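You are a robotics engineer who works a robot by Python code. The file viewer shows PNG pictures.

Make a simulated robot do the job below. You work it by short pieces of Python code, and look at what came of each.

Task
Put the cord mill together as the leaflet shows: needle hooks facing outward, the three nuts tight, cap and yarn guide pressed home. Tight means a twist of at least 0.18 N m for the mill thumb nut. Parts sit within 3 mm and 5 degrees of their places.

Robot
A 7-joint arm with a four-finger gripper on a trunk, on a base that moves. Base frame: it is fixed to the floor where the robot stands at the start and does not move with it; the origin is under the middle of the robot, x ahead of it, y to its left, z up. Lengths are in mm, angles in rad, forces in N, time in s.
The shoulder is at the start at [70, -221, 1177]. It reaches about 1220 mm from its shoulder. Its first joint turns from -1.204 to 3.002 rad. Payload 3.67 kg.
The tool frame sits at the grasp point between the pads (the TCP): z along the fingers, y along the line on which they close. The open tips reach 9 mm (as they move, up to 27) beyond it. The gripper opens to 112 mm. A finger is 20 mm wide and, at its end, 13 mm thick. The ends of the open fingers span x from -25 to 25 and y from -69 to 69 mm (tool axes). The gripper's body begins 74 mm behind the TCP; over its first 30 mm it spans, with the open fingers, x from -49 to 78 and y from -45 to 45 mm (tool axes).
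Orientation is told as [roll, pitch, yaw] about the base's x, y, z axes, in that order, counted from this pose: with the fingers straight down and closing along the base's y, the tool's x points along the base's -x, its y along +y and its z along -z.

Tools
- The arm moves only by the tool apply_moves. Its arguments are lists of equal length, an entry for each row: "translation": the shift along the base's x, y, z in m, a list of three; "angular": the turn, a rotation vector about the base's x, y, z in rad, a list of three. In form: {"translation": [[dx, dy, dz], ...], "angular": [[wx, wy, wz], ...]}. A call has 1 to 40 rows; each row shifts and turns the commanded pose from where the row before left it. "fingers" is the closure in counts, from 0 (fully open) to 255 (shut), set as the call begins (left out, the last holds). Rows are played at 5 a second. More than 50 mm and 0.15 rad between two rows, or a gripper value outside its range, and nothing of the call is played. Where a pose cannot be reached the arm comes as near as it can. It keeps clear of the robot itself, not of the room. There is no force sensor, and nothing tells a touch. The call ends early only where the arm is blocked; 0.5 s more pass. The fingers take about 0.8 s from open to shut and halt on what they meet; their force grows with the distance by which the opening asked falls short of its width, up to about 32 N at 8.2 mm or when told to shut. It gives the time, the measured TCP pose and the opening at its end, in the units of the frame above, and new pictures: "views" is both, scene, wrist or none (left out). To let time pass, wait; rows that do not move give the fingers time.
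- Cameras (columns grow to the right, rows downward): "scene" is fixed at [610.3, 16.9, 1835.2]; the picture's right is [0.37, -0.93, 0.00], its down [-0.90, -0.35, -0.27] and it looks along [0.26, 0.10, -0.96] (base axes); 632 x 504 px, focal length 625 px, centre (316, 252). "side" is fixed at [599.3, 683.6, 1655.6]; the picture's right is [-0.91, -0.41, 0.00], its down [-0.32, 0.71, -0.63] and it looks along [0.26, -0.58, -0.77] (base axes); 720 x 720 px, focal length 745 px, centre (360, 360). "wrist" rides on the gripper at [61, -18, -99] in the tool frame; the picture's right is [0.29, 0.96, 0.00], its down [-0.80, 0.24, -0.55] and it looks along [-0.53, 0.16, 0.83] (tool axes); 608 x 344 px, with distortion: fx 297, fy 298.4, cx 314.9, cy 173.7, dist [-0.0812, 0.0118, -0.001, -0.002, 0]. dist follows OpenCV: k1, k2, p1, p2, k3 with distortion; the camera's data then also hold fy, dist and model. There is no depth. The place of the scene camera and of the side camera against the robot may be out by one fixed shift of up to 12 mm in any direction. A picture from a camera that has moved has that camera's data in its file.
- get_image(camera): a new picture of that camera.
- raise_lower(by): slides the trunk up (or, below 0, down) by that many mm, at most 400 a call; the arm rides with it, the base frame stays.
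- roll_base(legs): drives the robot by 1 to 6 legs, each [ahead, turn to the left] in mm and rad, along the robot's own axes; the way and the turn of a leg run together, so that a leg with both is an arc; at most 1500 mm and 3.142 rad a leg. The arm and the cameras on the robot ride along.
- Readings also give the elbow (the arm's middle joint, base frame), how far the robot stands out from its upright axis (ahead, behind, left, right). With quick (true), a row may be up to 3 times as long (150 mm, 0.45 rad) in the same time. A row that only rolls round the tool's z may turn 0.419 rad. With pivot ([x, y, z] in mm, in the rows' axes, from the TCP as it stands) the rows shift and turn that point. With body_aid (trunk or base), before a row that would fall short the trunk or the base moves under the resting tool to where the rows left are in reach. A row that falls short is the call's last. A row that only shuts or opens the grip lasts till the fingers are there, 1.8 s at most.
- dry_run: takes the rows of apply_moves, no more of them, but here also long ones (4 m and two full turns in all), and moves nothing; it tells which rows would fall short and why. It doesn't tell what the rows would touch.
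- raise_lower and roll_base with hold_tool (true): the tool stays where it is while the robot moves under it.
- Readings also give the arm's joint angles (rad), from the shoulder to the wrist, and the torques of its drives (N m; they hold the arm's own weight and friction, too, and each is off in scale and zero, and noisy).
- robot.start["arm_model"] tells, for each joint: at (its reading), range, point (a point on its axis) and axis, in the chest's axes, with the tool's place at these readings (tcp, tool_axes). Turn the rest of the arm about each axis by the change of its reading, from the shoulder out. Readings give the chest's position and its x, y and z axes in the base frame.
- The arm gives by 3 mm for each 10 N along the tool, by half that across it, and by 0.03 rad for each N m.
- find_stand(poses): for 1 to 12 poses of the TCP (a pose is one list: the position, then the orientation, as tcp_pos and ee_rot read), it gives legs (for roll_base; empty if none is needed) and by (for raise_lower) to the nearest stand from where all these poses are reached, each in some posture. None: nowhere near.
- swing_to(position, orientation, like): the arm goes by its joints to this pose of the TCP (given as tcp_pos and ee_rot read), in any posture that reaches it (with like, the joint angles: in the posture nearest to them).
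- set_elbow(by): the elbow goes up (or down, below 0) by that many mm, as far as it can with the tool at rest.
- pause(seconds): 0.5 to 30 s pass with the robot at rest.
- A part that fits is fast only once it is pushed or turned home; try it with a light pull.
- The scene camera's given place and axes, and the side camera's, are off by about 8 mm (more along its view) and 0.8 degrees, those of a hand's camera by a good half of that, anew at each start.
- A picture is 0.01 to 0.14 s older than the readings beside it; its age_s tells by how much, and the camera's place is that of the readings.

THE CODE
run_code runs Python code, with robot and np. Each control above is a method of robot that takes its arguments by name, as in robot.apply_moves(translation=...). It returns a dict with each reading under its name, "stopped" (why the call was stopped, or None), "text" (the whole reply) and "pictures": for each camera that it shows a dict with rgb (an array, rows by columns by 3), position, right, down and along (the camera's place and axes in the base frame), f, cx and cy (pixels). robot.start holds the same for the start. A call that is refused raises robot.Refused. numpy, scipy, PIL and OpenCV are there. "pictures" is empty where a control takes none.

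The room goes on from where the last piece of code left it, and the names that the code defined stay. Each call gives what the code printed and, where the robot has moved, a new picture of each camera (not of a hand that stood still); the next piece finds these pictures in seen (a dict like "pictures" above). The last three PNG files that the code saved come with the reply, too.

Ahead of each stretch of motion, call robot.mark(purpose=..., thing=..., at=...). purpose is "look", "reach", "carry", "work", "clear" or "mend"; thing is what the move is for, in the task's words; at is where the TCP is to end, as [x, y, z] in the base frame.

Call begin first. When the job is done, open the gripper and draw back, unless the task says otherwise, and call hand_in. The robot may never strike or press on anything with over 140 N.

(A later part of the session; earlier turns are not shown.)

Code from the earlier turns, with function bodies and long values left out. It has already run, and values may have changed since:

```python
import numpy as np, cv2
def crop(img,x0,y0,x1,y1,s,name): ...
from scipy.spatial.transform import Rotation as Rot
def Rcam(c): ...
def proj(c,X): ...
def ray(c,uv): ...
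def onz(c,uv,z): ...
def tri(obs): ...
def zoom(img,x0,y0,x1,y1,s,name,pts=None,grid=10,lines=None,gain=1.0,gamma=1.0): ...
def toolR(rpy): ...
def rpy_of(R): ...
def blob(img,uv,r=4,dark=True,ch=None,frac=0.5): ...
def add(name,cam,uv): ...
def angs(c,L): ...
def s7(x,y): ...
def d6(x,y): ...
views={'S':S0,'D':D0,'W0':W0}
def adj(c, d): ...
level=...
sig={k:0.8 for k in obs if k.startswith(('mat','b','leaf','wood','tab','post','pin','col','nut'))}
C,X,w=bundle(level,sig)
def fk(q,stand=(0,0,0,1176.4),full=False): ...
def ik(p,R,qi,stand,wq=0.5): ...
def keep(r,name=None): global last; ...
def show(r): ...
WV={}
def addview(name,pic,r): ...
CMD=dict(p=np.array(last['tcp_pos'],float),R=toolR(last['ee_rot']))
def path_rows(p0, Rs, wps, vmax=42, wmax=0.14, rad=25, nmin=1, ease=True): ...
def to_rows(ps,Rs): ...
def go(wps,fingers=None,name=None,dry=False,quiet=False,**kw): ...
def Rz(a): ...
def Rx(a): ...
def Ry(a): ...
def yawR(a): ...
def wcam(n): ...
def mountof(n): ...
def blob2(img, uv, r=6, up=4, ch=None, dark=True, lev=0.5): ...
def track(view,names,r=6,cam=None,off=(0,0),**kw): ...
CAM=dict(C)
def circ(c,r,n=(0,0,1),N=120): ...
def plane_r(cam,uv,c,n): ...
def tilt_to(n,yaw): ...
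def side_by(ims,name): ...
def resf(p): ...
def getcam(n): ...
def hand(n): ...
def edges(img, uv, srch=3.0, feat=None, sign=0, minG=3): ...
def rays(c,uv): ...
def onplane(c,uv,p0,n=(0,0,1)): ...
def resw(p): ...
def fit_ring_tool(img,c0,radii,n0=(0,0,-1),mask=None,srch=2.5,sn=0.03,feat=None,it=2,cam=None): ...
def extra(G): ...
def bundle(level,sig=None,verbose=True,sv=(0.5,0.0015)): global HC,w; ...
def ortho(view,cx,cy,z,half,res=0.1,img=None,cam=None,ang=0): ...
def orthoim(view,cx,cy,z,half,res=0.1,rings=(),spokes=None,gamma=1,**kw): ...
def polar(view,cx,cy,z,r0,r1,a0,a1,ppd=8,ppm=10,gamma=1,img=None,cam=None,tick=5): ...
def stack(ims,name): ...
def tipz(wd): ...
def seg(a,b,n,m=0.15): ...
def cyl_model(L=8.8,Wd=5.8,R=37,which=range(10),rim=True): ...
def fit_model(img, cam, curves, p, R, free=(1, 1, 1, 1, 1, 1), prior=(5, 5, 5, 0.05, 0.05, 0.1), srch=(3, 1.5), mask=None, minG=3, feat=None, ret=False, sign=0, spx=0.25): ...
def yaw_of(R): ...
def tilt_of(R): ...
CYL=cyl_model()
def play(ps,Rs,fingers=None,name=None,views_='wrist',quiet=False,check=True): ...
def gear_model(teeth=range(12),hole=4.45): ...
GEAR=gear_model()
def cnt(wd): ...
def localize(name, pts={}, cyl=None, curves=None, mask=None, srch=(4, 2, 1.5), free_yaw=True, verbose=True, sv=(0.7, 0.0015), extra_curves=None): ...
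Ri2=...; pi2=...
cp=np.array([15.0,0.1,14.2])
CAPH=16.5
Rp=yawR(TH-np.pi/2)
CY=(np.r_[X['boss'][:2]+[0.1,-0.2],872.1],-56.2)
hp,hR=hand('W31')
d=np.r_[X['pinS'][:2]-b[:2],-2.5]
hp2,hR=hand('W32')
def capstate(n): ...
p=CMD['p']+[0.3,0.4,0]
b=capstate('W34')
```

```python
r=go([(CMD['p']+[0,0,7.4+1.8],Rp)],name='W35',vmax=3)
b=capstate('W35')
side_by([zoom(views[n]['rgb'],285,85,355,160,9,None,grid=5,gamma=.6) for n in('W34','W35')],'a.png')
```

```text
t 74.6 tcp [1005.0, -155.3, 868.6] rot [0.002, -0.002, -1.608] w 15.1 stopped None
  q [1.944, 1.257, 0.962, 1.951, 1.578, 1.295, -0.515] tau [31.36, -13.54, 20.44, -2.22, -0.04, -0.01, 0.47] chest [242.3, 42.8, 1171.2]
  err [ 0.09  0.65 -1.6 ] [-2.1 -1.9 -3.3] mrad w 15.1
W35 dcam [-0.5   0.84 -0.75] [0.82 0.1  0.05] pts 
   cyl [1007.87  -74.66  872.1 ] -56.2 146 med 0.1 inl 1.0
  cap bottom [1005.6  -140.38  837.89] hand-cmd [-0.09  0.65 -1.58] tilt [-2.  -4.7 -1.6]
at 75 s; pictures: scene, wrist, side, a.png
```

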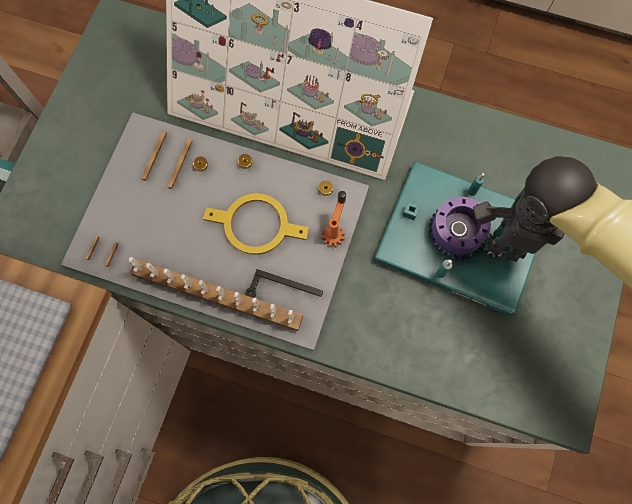

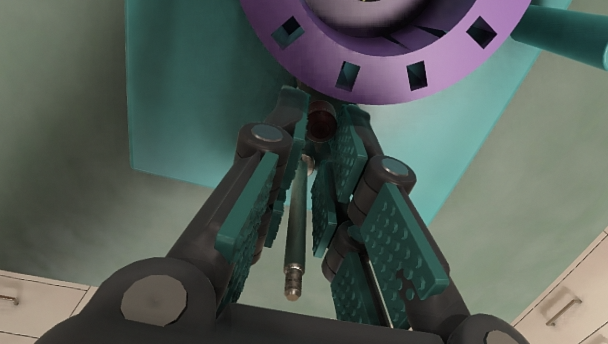

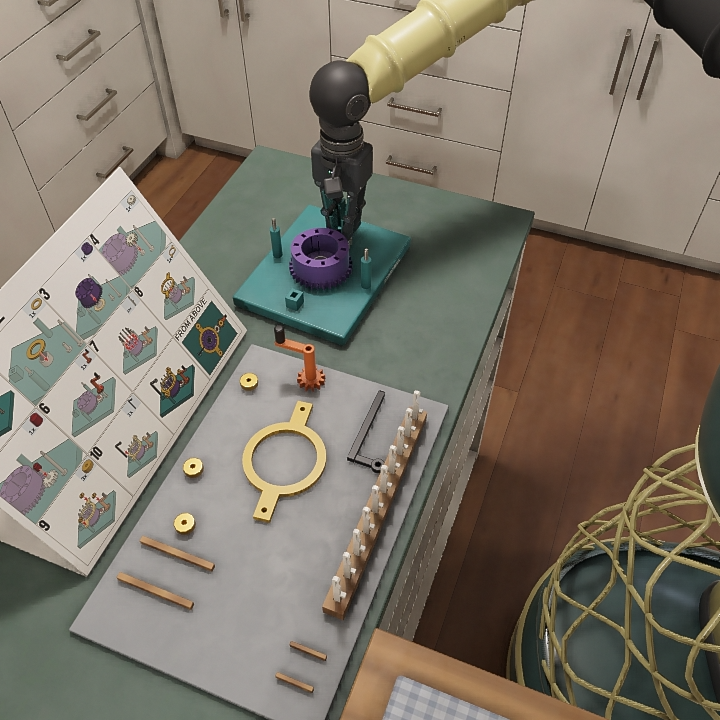

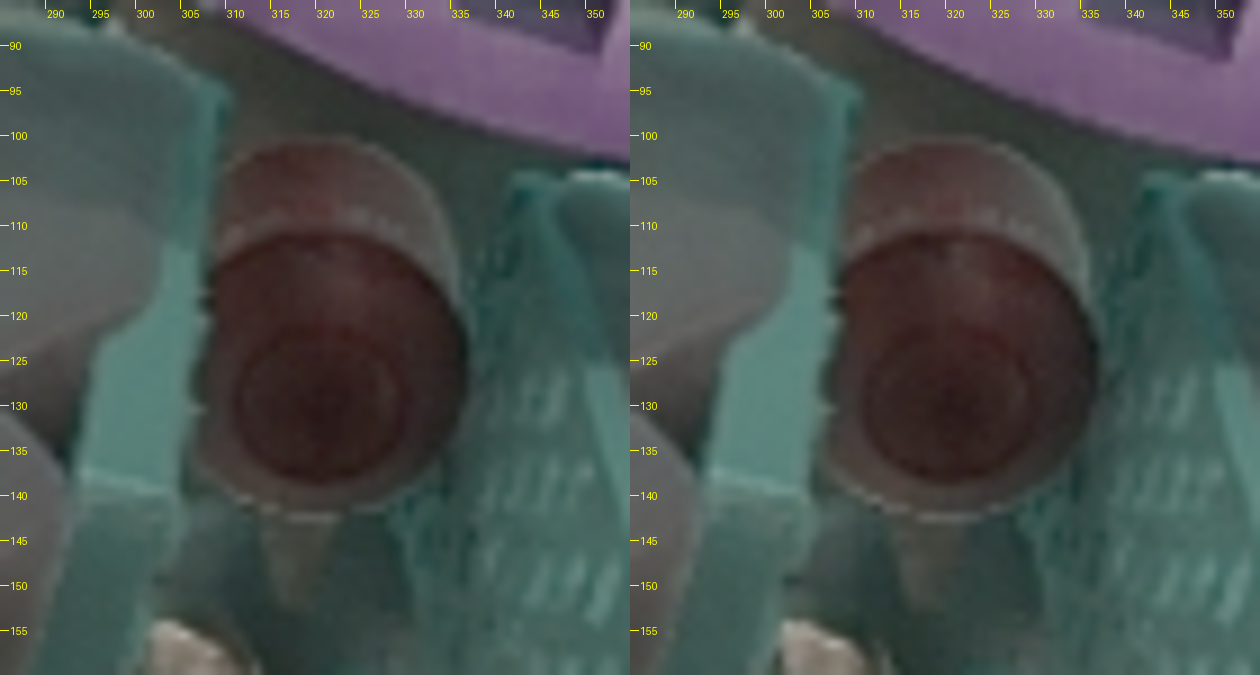

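```python
robot.mark(purpose='clear',thing='cap',at=[1005,-155,950])
r=go([(CMD['p']+[0,0,-1.6],Rp)],fingers=cnt(30),nmin=2,quiet=True)
r=go([(CMD['p']+[0,0,45],Rp)],name='W36',quiet=True)
robot.mark(purpose='reach',thing='crank',at=[942,122,886])
Rk=yawR(np.radians(3.3)); ptc=X['crank']-Rk@[14,0,0]
OFF=np.array([-0.3,0.8,-0.5])
r=go([(np.r_[CMD['p'][:2],960],Rp),(np.r_[ptc[:2]-OFF[:2],965],Rk),(ptc+[0,0,34]-OFF,Rk)],name='W37',rad=25)
img=views['W37']['rgb']; c=wcam('W37')
zoom(img,0,0,608,344,2.5,'a.png',pts=proj(c,np.array(list(X.values()))),grid=50)
zoom(img,260,20,380,230,5,'b.png',grid=10)
zoom(views['W36']['rgb'],250,30,400,180,6,'c.png',grid=10)
```

```text
err [-1.81 -0.45  0.2 ] [-2.   0.1 -3.3] mrad w 30.1
  err [-2.51 -0.65  0.7 ] [-0.1 -2.  -1.3] mrad w 30.1
t 80.0 tcp [940.6, 120.1, 913.7] rot [-0.001, -0.005, 0.057] w 30.1 stopped None
  q [1.869, 0.796, 1.119, 1.976, 1.669, 1.276, -1.721] tau [40.71, -6.56, 18.95, -3.73, 0.06, -0.21, 0.59] chest [242.6, 44.3, 1172.5]
  err [-1.85 -1.28  0.29] [-0.7 -5.  -0.6] mrad w 30.1
at 80 s; pictures: scene, wrist, side, a.png, b.png, c.png
```

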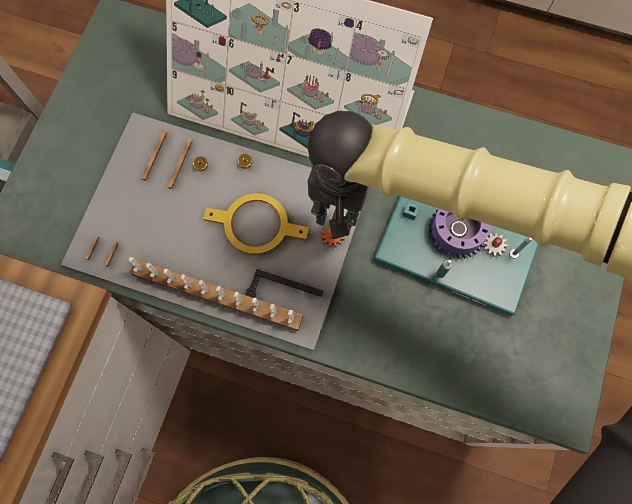

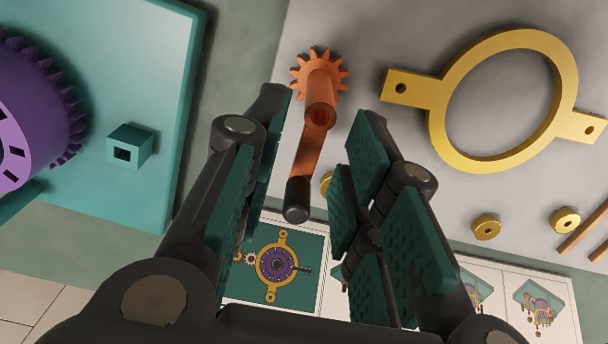

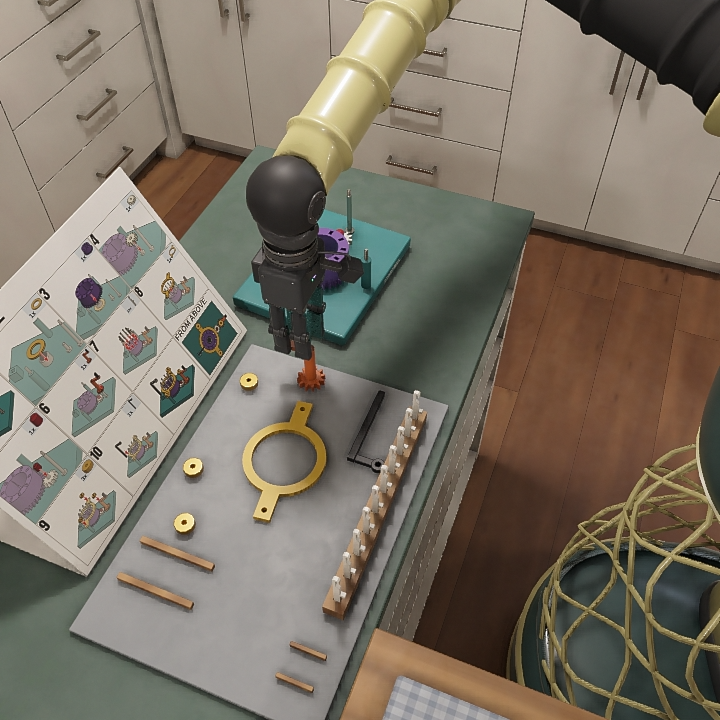

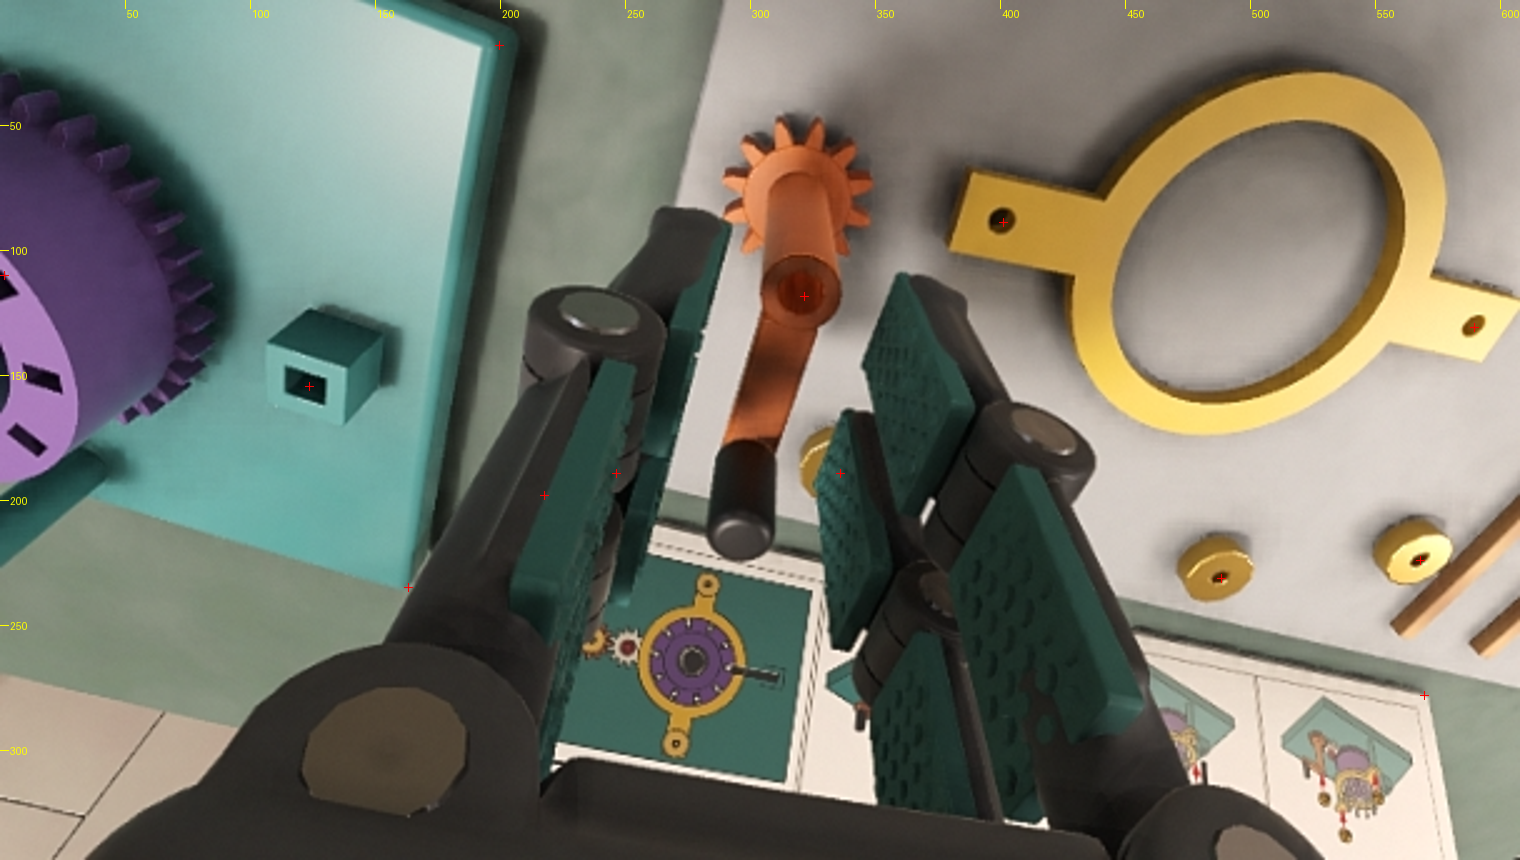

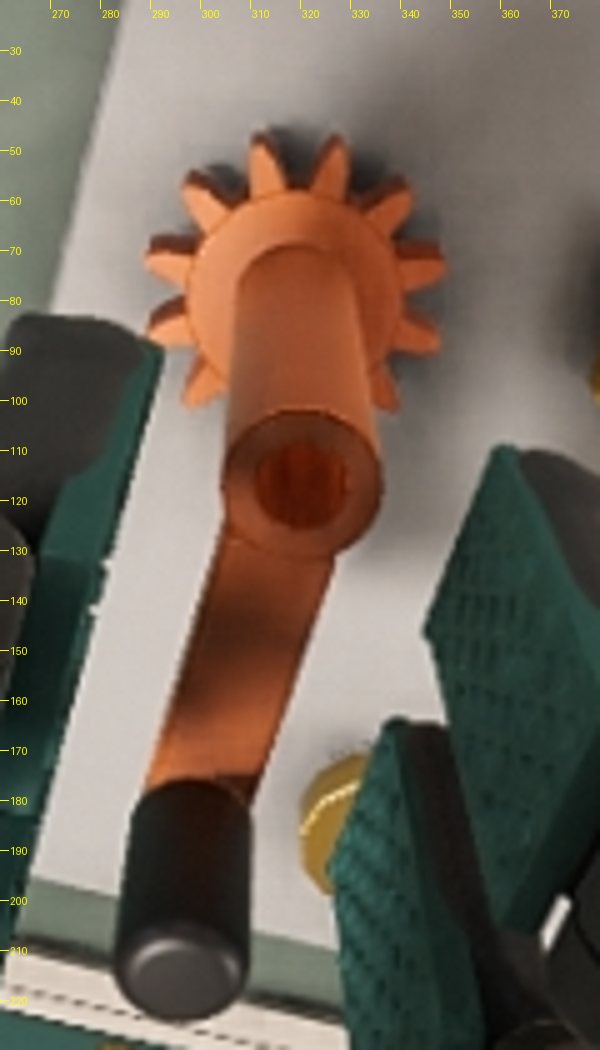

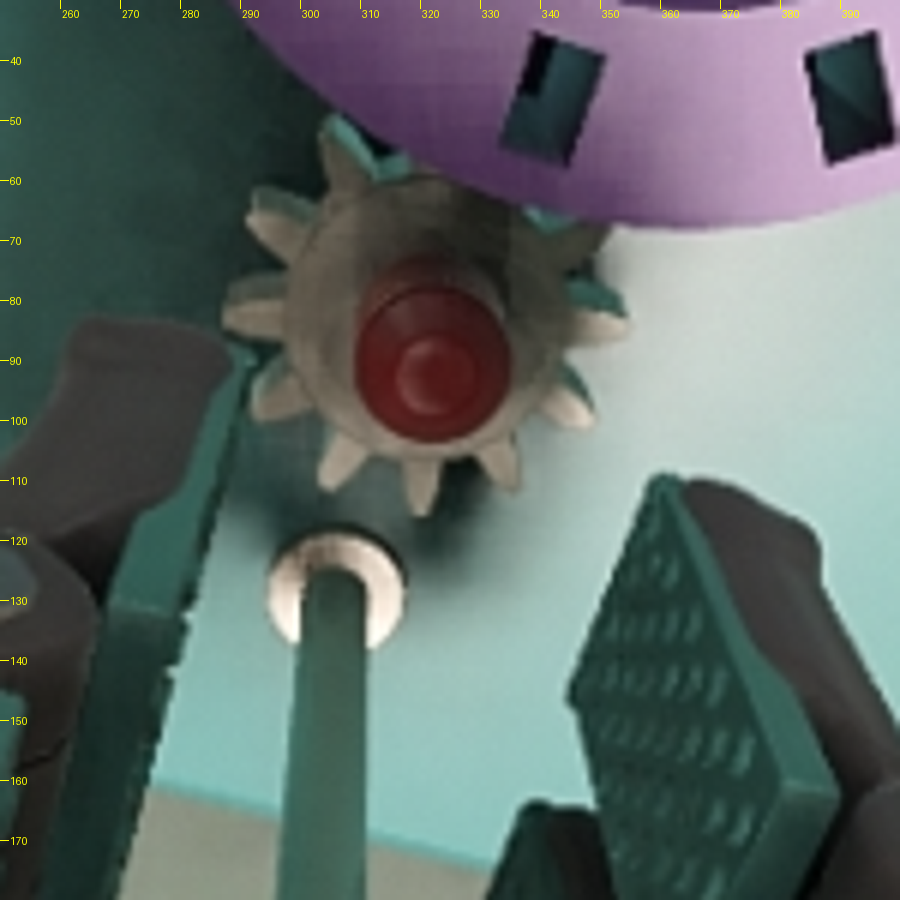

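```python
track('W37',['ringA','ringB'],10); track('W37',['nut1','nut2'],7); add('crank','W37',(320.4,116.4)); add('sock','W37',np.mean([(284,366),(327,375),(327,406),(285,397)],0)/2.5)
bundle(level,sig,verbose=False); c=CAM['W37']
CRH=62.2
CRK=[cu-[0,0,CRH] for cu in gear_model(teeth=[2,3,4,5,6,7,8,9,10],hole=0)]+[circ((0,0,0),4.5,N=30),circ((0,0,0),7.7,N=40)[[*range(41)]]]+[seg((10,s_*5.5,0),(33,s_*5.5,0),10) for s_ in(1,-1)]
pk,Rk_,info=fit_model(img,c,CRK,X['crank'],Rz(np.radians(3.2)),free=(1,1,1,0,0,1),prior=(1,1,.5,1,1,.1),srch=(2,1.2)); print(pk,X['crank'],yaw_of(Rk_),info)
hp,hR=hand('W37'); ct=hR.T@(pk-hp); print(ct,hp-CMD['p'],np.degrees(rpy_of(hR)))
zoom(img,270,35,370,195,7,'b.png',lines=[proj(c,pk+cu@Rk_.T) for cu in CRK])
d=CMD['R']@(ct-[14,0,6]); print(d); assert np.linalg.norm(d[:2])<4
r=go([(CMD['p']+d*[1,1,0.25],Rk),(CMD['p']+d,Rk)],vmax=10,quiet=True)
r=go([(CMD['p'],Rk)],fingers=cnt(5),quiet=True,name='W38')
robot.mark(purpose='carry',thing='crank',at=[1004,-190,905])
r=go([(CMD['p']+[0,0,25],Rk)],vmax=12,name='W39')
for n in('W38','W39'):
    pt,Rt,info=fit_model(views[n]['rgb'],HC,CRK,(14,0,6),Rk.T@Rk_,srch=(3,1.5,1.2),prior=(2,2,2,.03,.03,.1),mask=lambda e:e[:,0]>310-(e[:,1]-100)*0.16); print(pt,np.degrees(Rt[:2,2]),yaw_of(Rk@Rt),info)
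zoom(views['W39']['rgb'],270,50,370,210,7,'c.png',lines=[proj(HC,pt+cu@Rt.T) for cu in CRK])
```

```text
W37 {'ringA': array([-0.2, -0.8]), 'ringB': array([-0.8, -0.9])}
W37 {'nut1': array([-0.4, -0.4]), 'nut2': array([-0.5, -0.4])}
[928.46 121.4  878.43] [927.74 121.11 879.17] 3.8222673562536693 (190, 0.205, 0.79)
[12.48  1.2  34.98] [-1.65 -0.43  0.07] [-0.06 -0.31  3.35]
[  1.45   1.29 -28.98]
  err [-1.8  -0.37  0.97] [-0.7 -5.  -0.6] mrad w 30.1
  err [-1.7  -0.57  0.77] [-0.7 -5.  -0.6] mrad w 16.1
t 83.1 tcp [943.2, 122.3, 908.5] rot [-0.001, -0.005, 0.057] w 16.1 stopped None
  q [1.855, 0.794, 1.126, 1.969, 1.662, 1.274, -1.721] tau [40.12, -6.75, 18.69, -3.87, 0.25, -0.21, 0.53] chest [242.8, 44.3, 1172.5]
  err [-0.7  -0.37 -0.93] [-0.7 -5.  -0.6] mrad w 16.1
[14.65  0.24  5.95] [-0.12  0.14] 3.4781082874671156 (129, 0.21, 0.84)
[15.04  0.12  5.11] [-0.14  0.11] 3.156294057080276 (124, 0.243, 0.75)
at 83 s; pictures: scene, wrist, side, b.png, c.png
```

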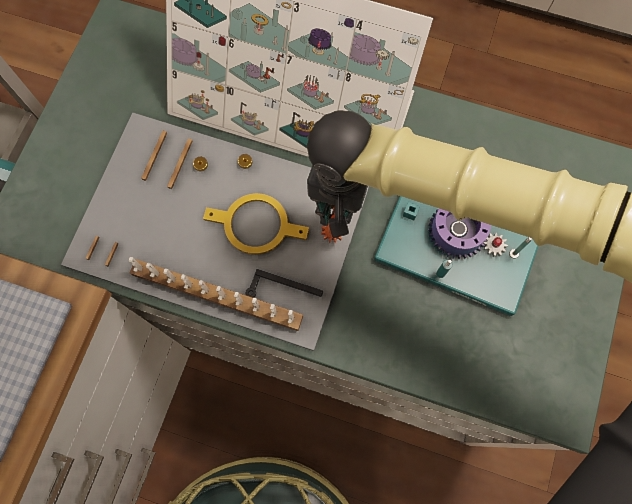

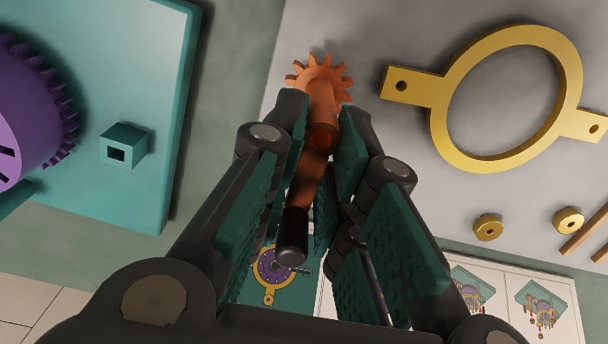

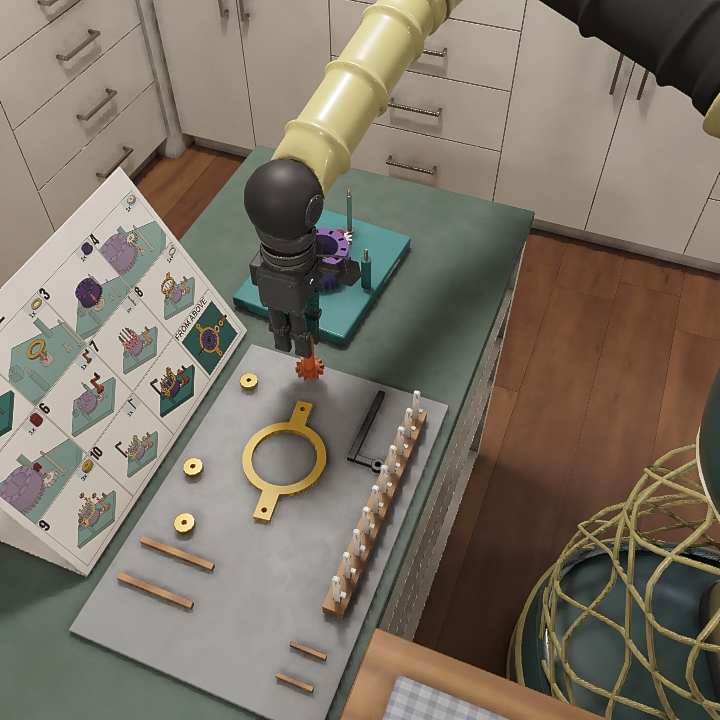

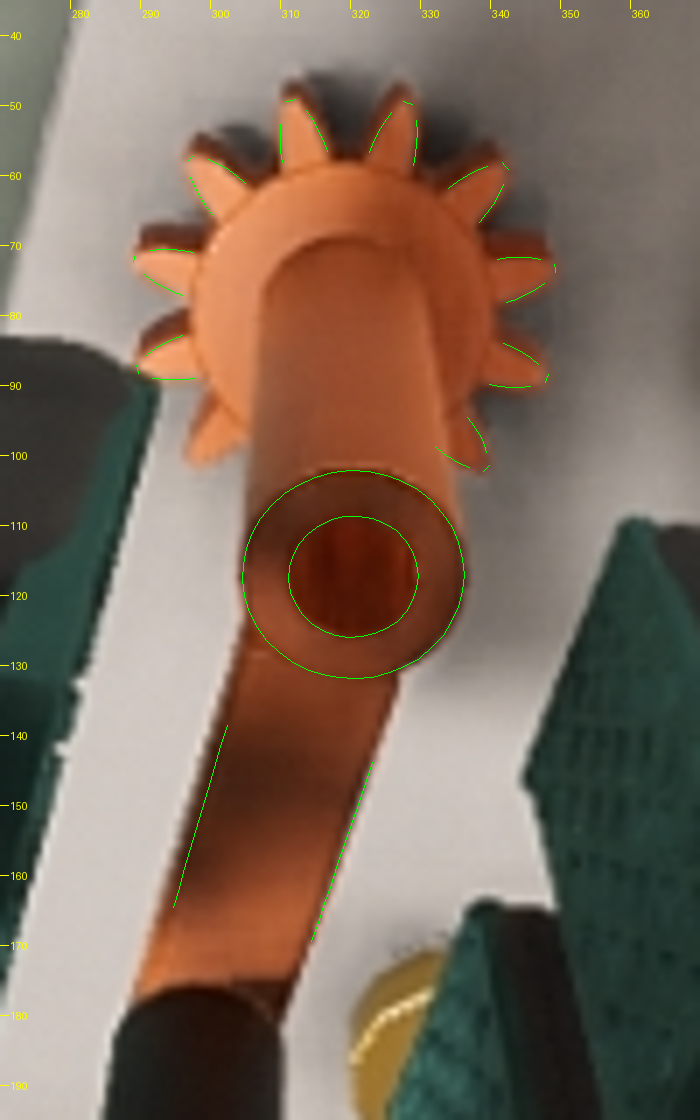

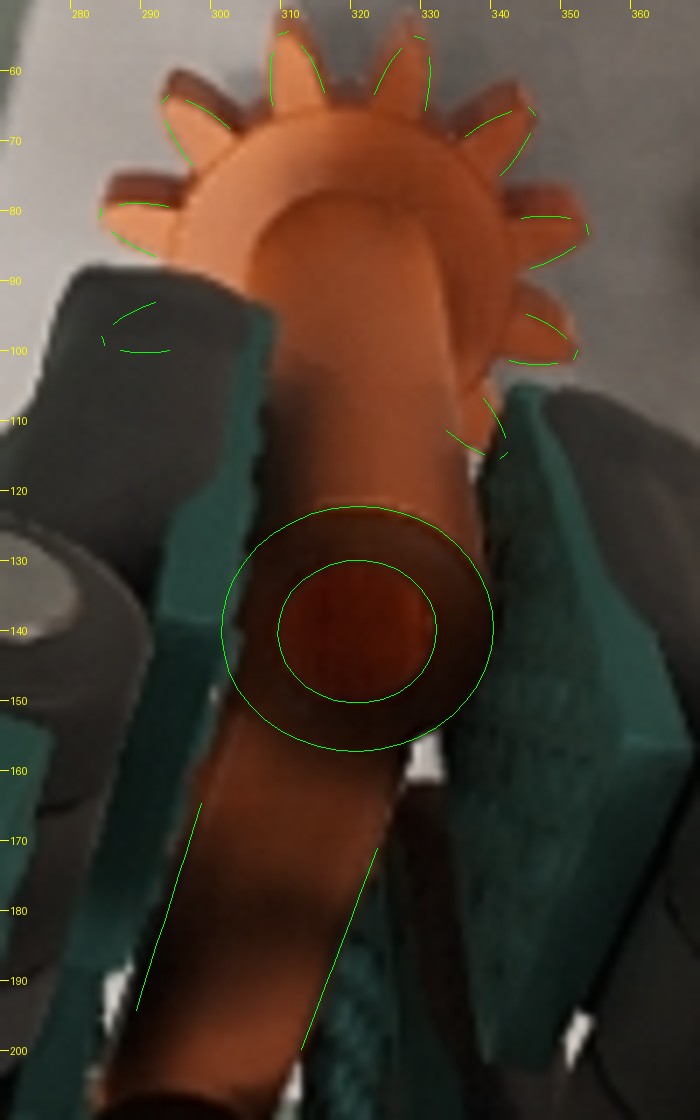

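```python
ckT=np.array([14.7,0.15,5.9]); ckB=np.array([14.7,0.1,78.1])
ph=np.r_[X['pinL'][:2],909.3+3]-Rp@ckB; print(ph)
OFF=np.array([-0.3,0.9,-0.5])
r=go([(np.r_[CMD['p'][:2],1000],Rk),(np.r_[ph[:2]-OFF[:2],1010],Rp),(ph-OFF,Rp)],name='W40',rad=30)
img=views['W40']['rgb']; c=wcam('W40')
zoom(img,200,0,480,200,5,'a.png',pts=proj(c,np.array(list(X.values()))),lines=[proj(c,CY[0]+cu@Rz(np.radians(CY[1])).T) for cu in CYL])
```

```text
[1003.69 -191.21  990.4 ]
t 86.7 tcp [1004.2, -191.3, 989.3] rot [0.001, -0.002, -1.602] w 16.1 stopped None
  q [2.147, 1.33, 0.995, 1.951, 1.682, 1.511, -0.599] tau [25.66, -20.2, 20.23, -3.81, 0.24, -0.29, 0.47] chest [242.9, 42.4, 1171.4]
  err [ 0.21  0.81 -1.6 ] [-2.  -0.9  2.7] mrad w 16.1
at 87 s; pictures: scene, wrist, side, a.png
```

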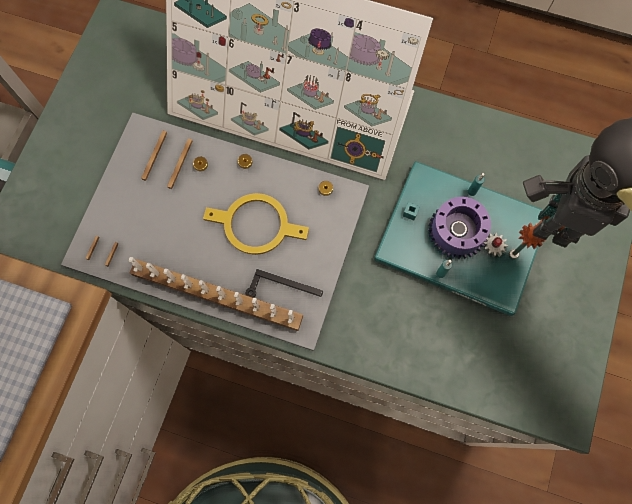

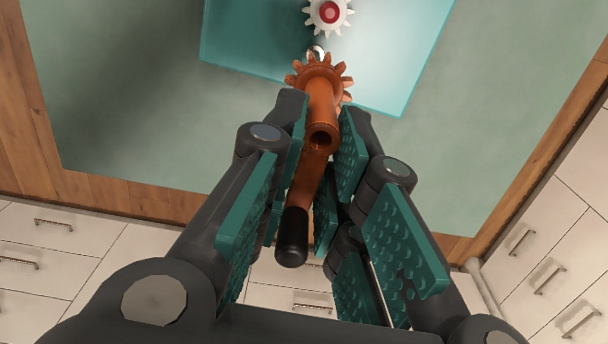

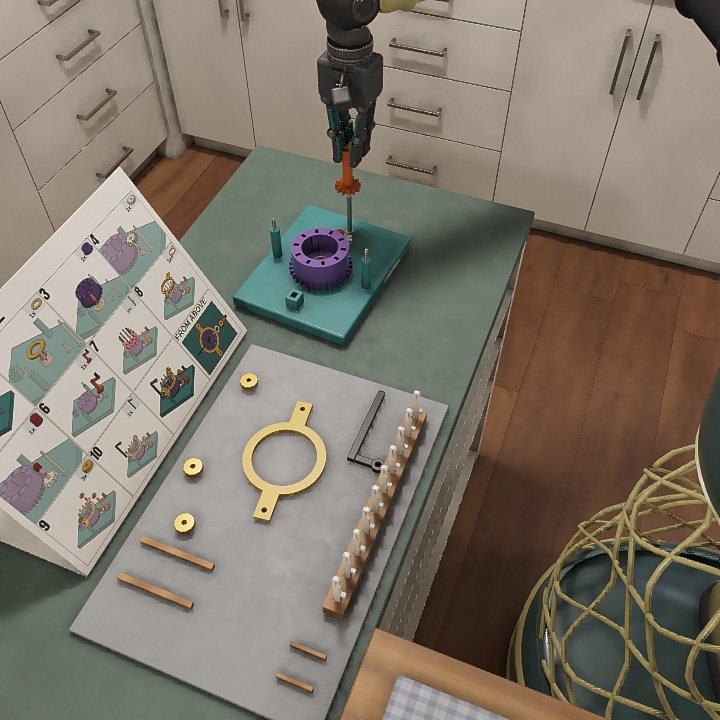

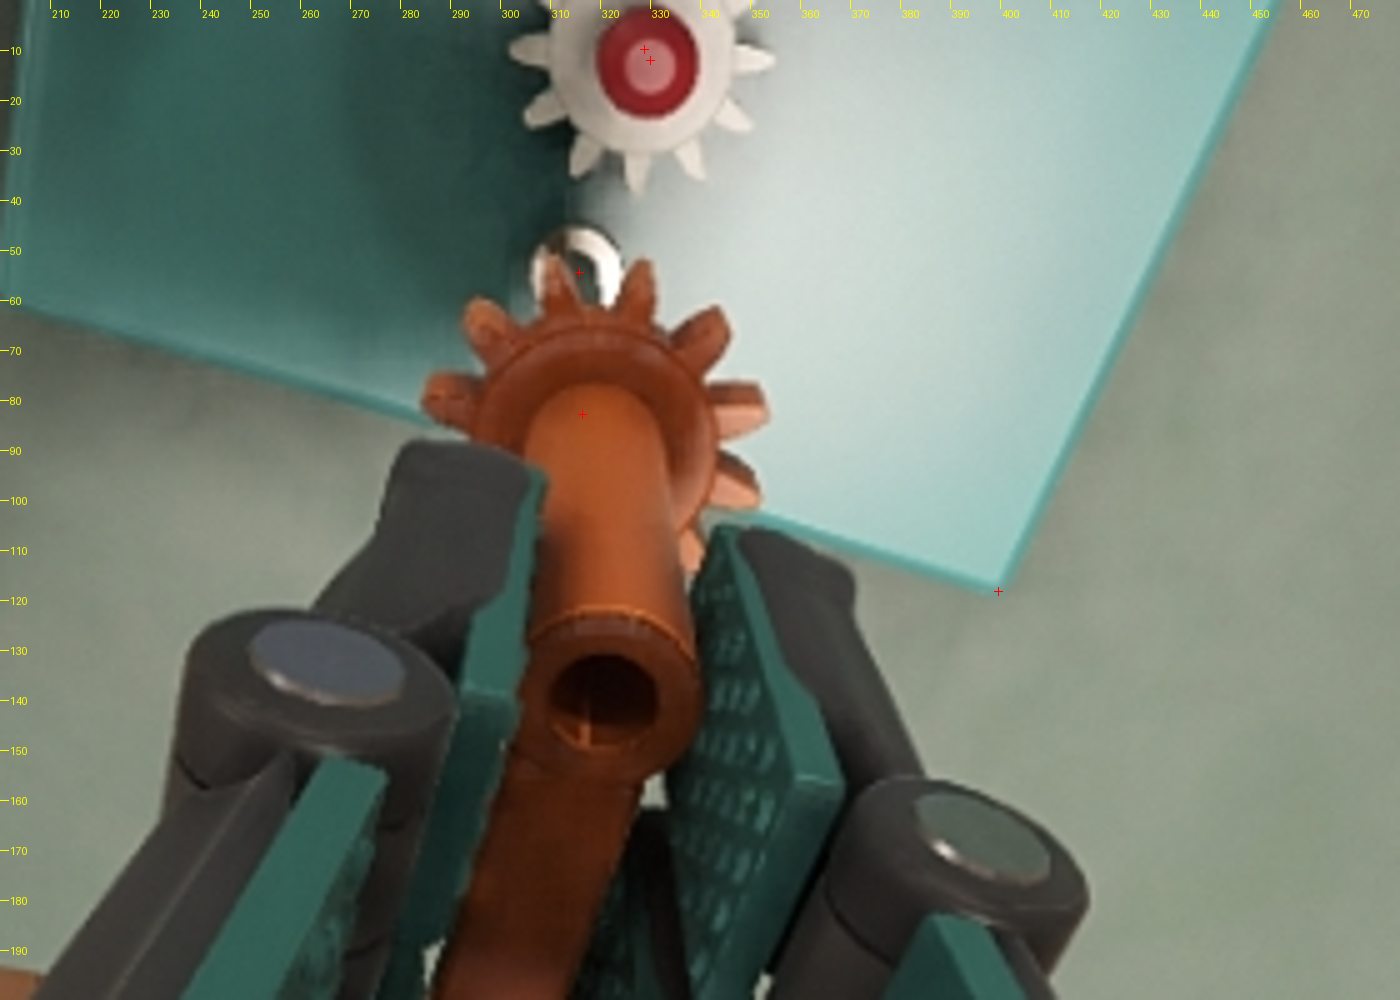

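```python
X['capOn']=np.r_[X['pinS'][:2],854.4]
localize('W40',{'capOn':(329.8,13.1),'colL':(315.2,54.8)})
hp,hR=hand('W40'); b=hp+hR@ckB; print(b,X['pinL'],hp-CMD['p'])
pi3,Ri3,info=fit_model(img,CAM['W40'],gear_model(hole=0),pi2,Ri2,free=(1,1,0,0,0,1),srch=(2,1.2),prior=(.5,.5,2,1,1,.1)); print(pi3,yaw_of(Ri3),info)
d=np.r_[X['pinL'][:2]-b[:2],0]; print(d); assert np.linalg.norm(d)<2.5
p=CMD['p']+d
r=go([(p+[0,0,-1.5],Rp),(p+[0,0,-22],Rp)],name='W41',vmax=4,rad=1)
img=views['W41']['rgb']; c=wcam('W41')
zoom(img,240,0,440,180,6,'a.png',pts=proj(c,np.array([X['capOn'],X['colL']])),lines=[proj(HC,pt+cu@Rt.T) for cu in CRK])
print(hand('W41')[0]-CMD['p'])
```

```text
W40 dcam [ 0.39 -0.11 -0.01] [-0.19 -0.38 -0.22] pts [[0.1, 0.1], [0.0, -0.1]]
[1006.24 -176.94  911.94] [1004.29 -176.52  909.26] [ 1.54  0.69 -0.82]
[1005.16 -140.54  836.55] -106.861196381788 (93, 0.272, 0.89)
[-1.95  0.42  0.  ]
t 88.2 tcp [1001.0, -191.0, 978.6] rot [0.009, 0.005, -1.603] w 16.1 stopped None
  q [2.135, 1.34, 0.983, 1.965, 1.667, 1.48, -0.595] tau [13.77, -19.0, 10.24, -2.03, 0.33, -0.17, 0.47] chest [241.5, 43.3, 1170.9]
  err [-1.04  0.69  9.7 ] [ 4.7 -9.2  1.7] mrad w 16.1
[-1.4   0.1   7.85]
at 88 s; pictures: scene, wrist, side, a.png
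```

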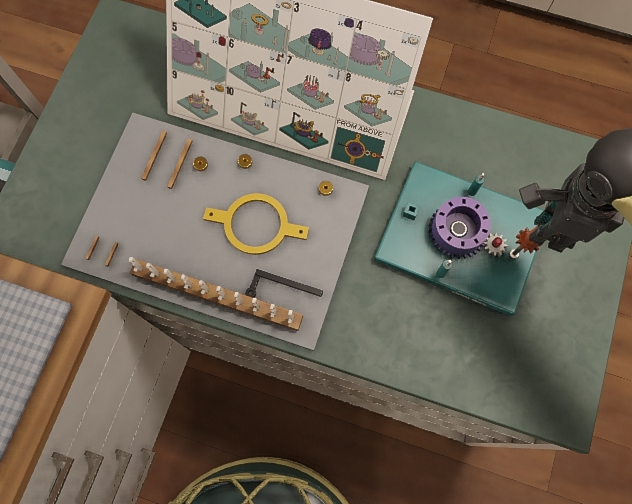

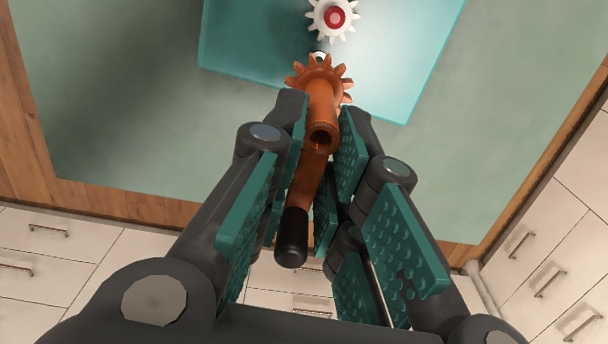

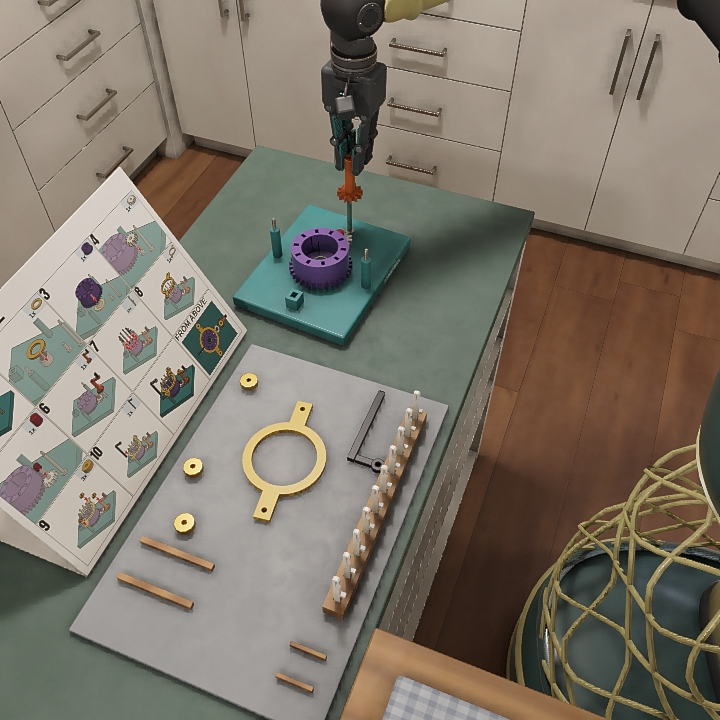

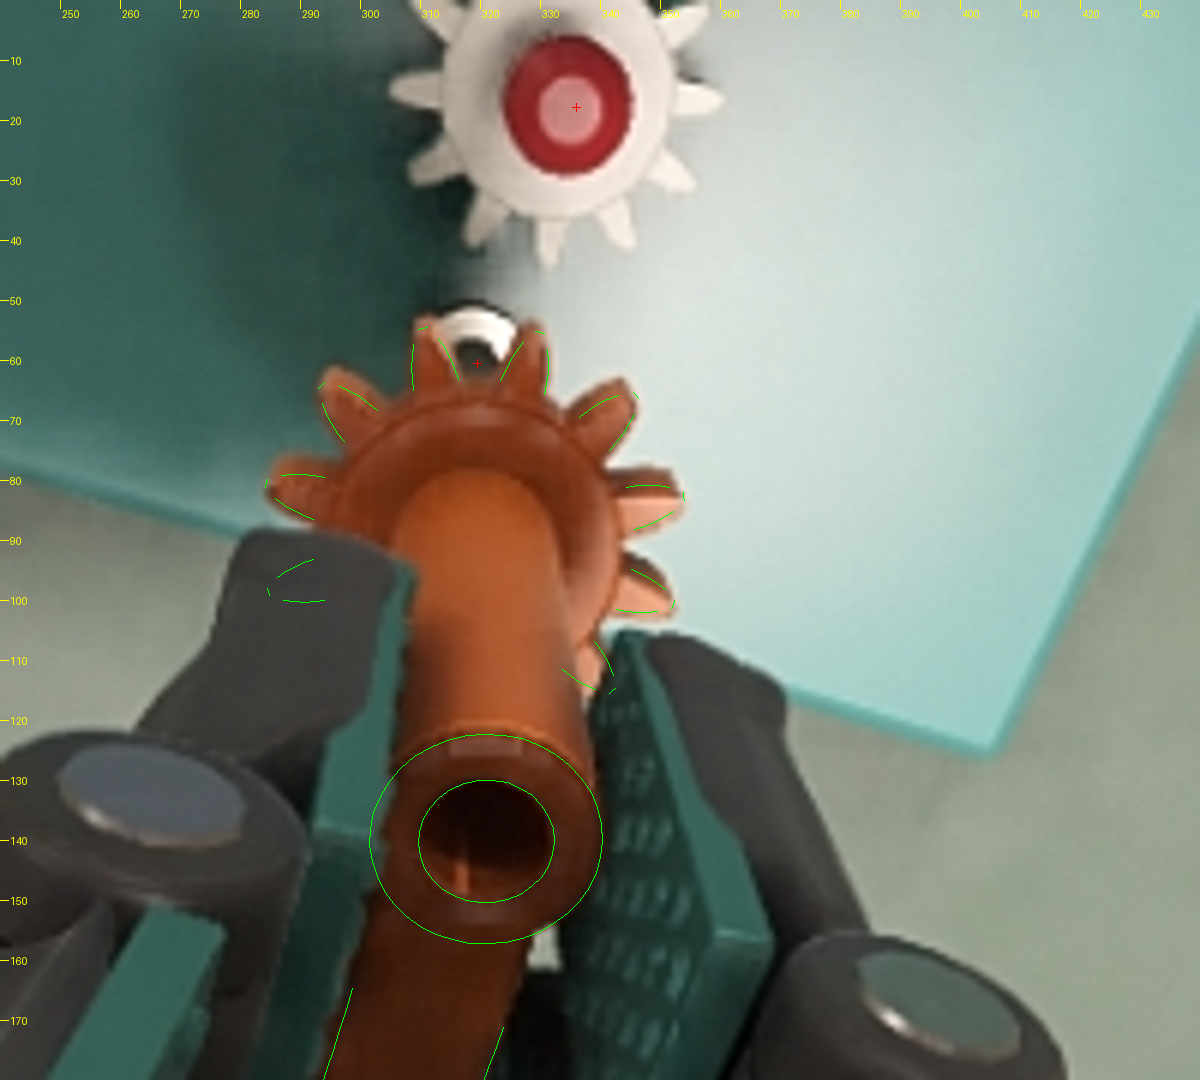

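```python
localize('W41',{'capOn':(334.9,18.2),'colL':(318.7,60.7)},sv=(0.8,0.002))
hp,hR=hand('W41')
pi3,Ri3,info=fit_model(img,CAM['W41'],gear_model(hole=0),pi2,Ri2,free=(1,1,0,0,0,1),srch=(2,1.2),prior=(.5,.5,2,1,1,.1)); print(pi3,yaw_of(Ri3),info)
CRK2=[cu-[0,0,CRH] for cu in gear_model(teeth=[3,4,5,6,7,8,9],hole=0)]+[circ((0,0,-CRH),14.5,N=60),circ((0,0,0),4.5,N=30)]
def mk(e): return ((e[:,1]<86)|((e[:,0]>336)&(e[:,1]<103))|((e[:,1]>127)&(e[:,0]>307)&(e[:,0]<335)))
for n in('W38','W39','W40','W41'):
    pt_,Rt_,info=fit_model(views[n]['rgb'],HC,CRK2,ckT,Rt,free=(1,1,1,1,1,1),srch=(2.5,1.5,1.2),prior=(1,1,.15,.03,.03,.1),mask=mk); bt=pt_+Rt_@[0,0,-72.2]; print(n,pt_,bt,info)
b=hp+hR@bt; print('bottom',b,'top',hp+hR@pt_,X['pinL'],hp-CMD['p'])
```

```text
W41 dcam [ 0.53 -0.06 -0.22] [-0.02 -0.59 -0.33] pts [[0.1, -0.1], [-0.1, 0.1]]
[1005.16 -140.67  836.55] -106.86481768167506 (101, 0.165, 0.89)
W38 [14.19  0.28  6.67] [14.81  0.13 78.86] (152, 0.191, 0.88)
W39 [14.5   0.21  5.89] [14.92  0.19 78.09] (149, 0.284, 0.74)
W40 [14.8   0.01  5.01] [15.28 -0.11 77.21] (136, 0.181, 0.85)
W41 [15.16 -0.11  4.82] [14.3   0.3  77.01] (124, 0.187, 0.85)
bottom [1002.67 -176.56  899.99] top [1001.59 -176.09  972.18] [1004.29 -176.52  909.26] [-0.85  0.41  8.  ]
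at 88 s; pictures: none, as the robot has not moved
```

```python
robot.mark(purpose='mend',thing='crank',at=[1004,-191,905])
r=go([(CMD['p']+[0.5,0,9.8],Rp)],name='W42',vmax=4)
def capblob(n,c=None):
    img=views[n]['rgb']; c=c or wcam(n); uv=proj(c,X['capOn'])[0]; return blob2(img,uv,9,dark=False,ch=1)
def crankstate(n):
    img=views[n]['rgb']; c=wcam(n)
    pi3,Ri3,info=fit_model(img,c,gear_model(hole=0),pi2,Ri2,free=(1,1,0,0,0,1),srch=(4,2,1.2),prior=(2,2,2,1,1,.1))
    pt_,Rt_,inf2=fit_model(img,HC,CRK2,ckT,Rt,srch=(2.5,1.5,1.2),prior=(1,1,.1,.03,.03,.1),mask=mk); bt=pt_+Rt_@[0,0,-72.2]
    hp,hR=hand(n); hp=hp+np.r_[np.array([1005.3,-140.5])-pi3[:2],0]
    print(n,'idler',pi3,round(yaw_of(Ri3),1),info,'bottom',hp+hR@bt,'top',hp+hR@pt_,'pin',X['pinL'],'hand-cmd',hp-WV[n]['cmd'][0],'yaw',round(yaw_of(hR@Rt_),1),'in hand',bt); return hp+hR@bt,hp+hR@pt_
b,t_=crankstate('W42')
zoom(views['W42']['rgb'],240,0,440,180,6,'a.png',pts=proj(wcam('W42'),np.array([X['capOn'],X['colL']])),lines=[proj(HC,pt+cu@Rt.T) for cu in CRK])
```

```text
t 89.4 tcp [1002.4, -191.5, 979.1] rot [0.0, -0.003, -1.603] w 16.1 stopped None
  q [2.138, 1.333, 0.981, 1.958, 1.672, 1.492, -0.597] tau [25.77, -19.93, 19.65, -3.06, 0.2, -0.17, 0.49] chest [243.0, 42.8, 1169.3]
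  err [-0.14  0.19  0.4 ] [-3.   0.1  1.7] mrad w 16.1
W42 idler [1004.81 -140.74  836.55] -106.8 (96, 0.109, 0.96) bottom [1004.51 -177.88  900.31] top [1003.89 -177.01  972.51] pin [1004.29 -176.52  909.26] hand-cmd [ 0.91  0.01 -0.3 ] yaw -92.0 in hand [14.03  0.59 78.05]
at 89 s; pictures: scene, wrist, side, a.png
```

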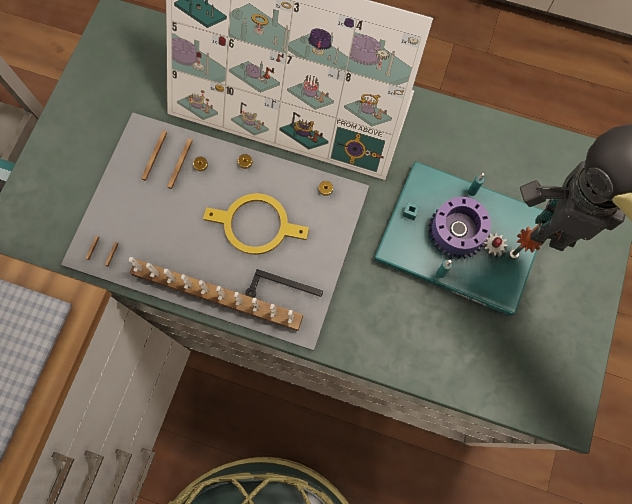

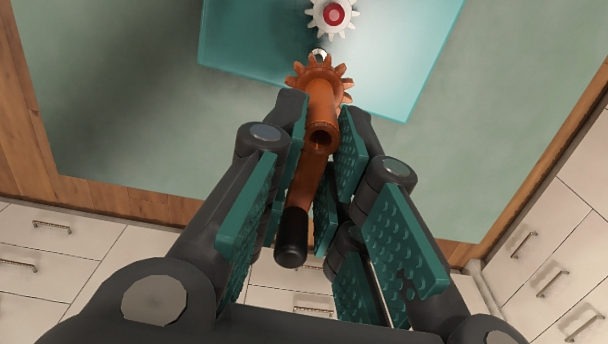

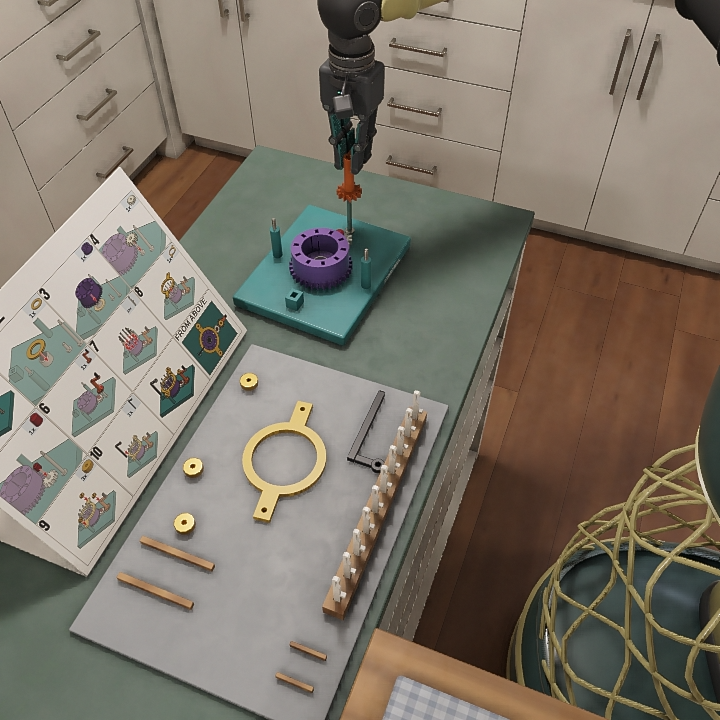

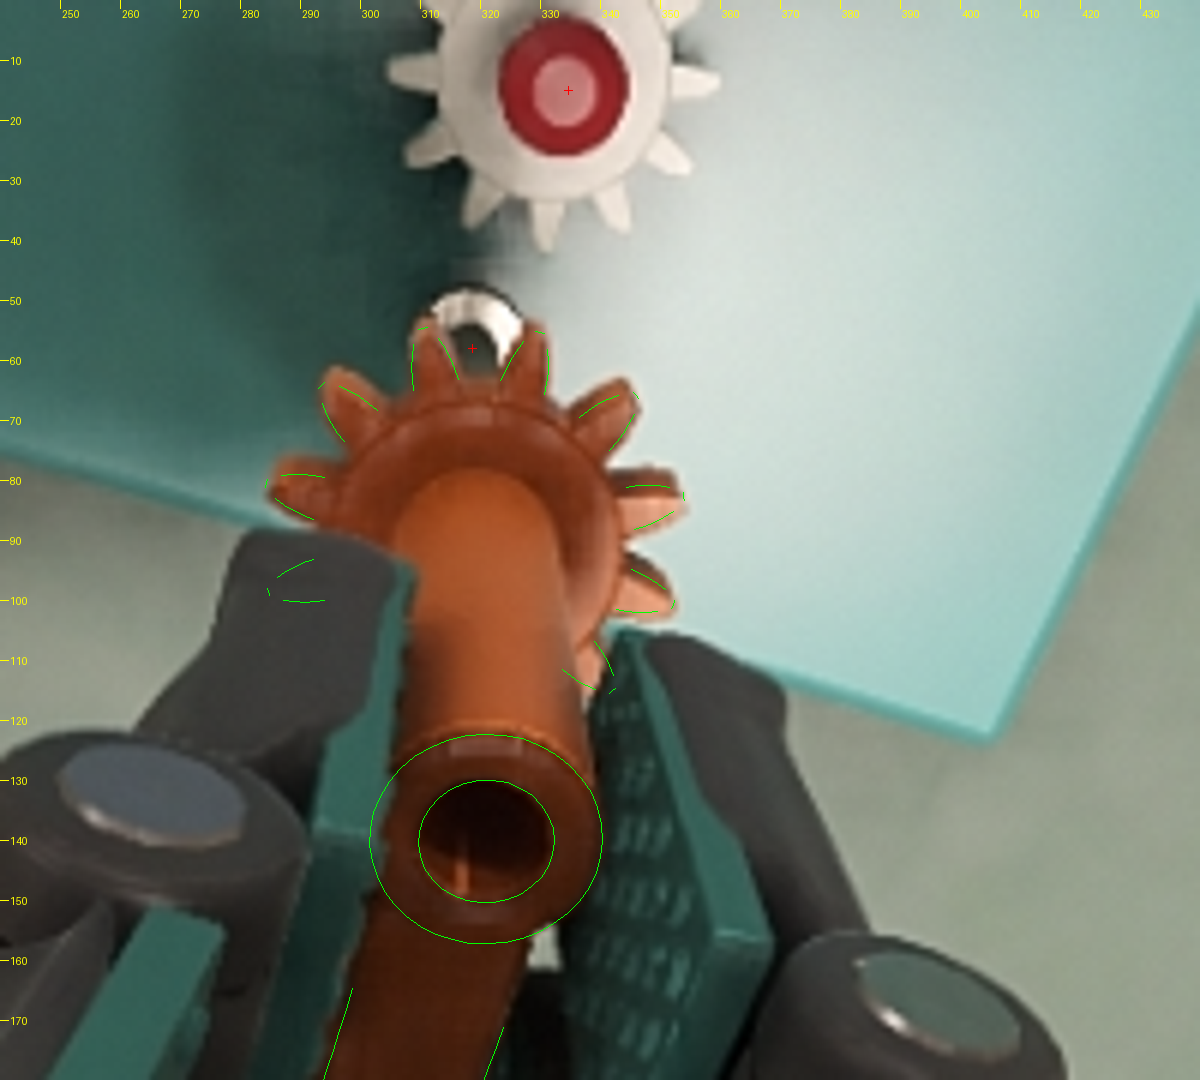

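```python
robot.mark(purpose='carry',thing='crank',at=[1004,-191,905])
ax=(t_-b)/np.linalg.norm(t_-b); rv=np.cross(ax,[0,0,1])*0.7; dR=Rot.from_rotvec(rv).as_matrix(); print(rv)
Rp2=dR@Rp; piv=CMD['p']+Rp@[14.1,0.5,78]; p=piv+dR@(CMD['p']-piv)+np.r_[X['pinL'][:2]-b[:2],0]
ps=[p]+[p+[0.5*np.cos(a),0.5*np.sin(a),-1.0-0.55*i] for i,a in enumerate(np.arange(6)*np.pi/3)]+[p+[0,0,-5]]
r=play(ps,[Rp2]*len(ps),name='W43')
b,t_=crankstate('W43')
```

```text
[ 0.01  0.01 -0.  ]
t 91.2 tcp [1002.7, -192.3, 973.4] rot [-0.005, 0.004, -1.602] w 16.1 stopped None
  q [2.131, 1.335, 0.977, 1.957, 1.676, 1.48, -0.6] tau [26.11, -20.27, 20.18, -3.34, 0.1, -0.2, 0.53] chest [243.1, 42.7, 1169.4]
  err [-0.09 -1.32 -0.18] [-4.3 -1.2  2.8] mrad w 16.1
W43 idler [1005.58 -139.68  836.55] -106.9 (99, 0.196, 0.95) bottom [1004.3  -176.67  895.66] top [1003.91 -176.4   967.85] pin [1004.29 -176.52  909.26] hand-cmd [ 0.82 -0.46 -0.72] yaw -92.0 in hand [14.27  0.47 77.31]
at 91 s; pictures: scene, wrist, side
```

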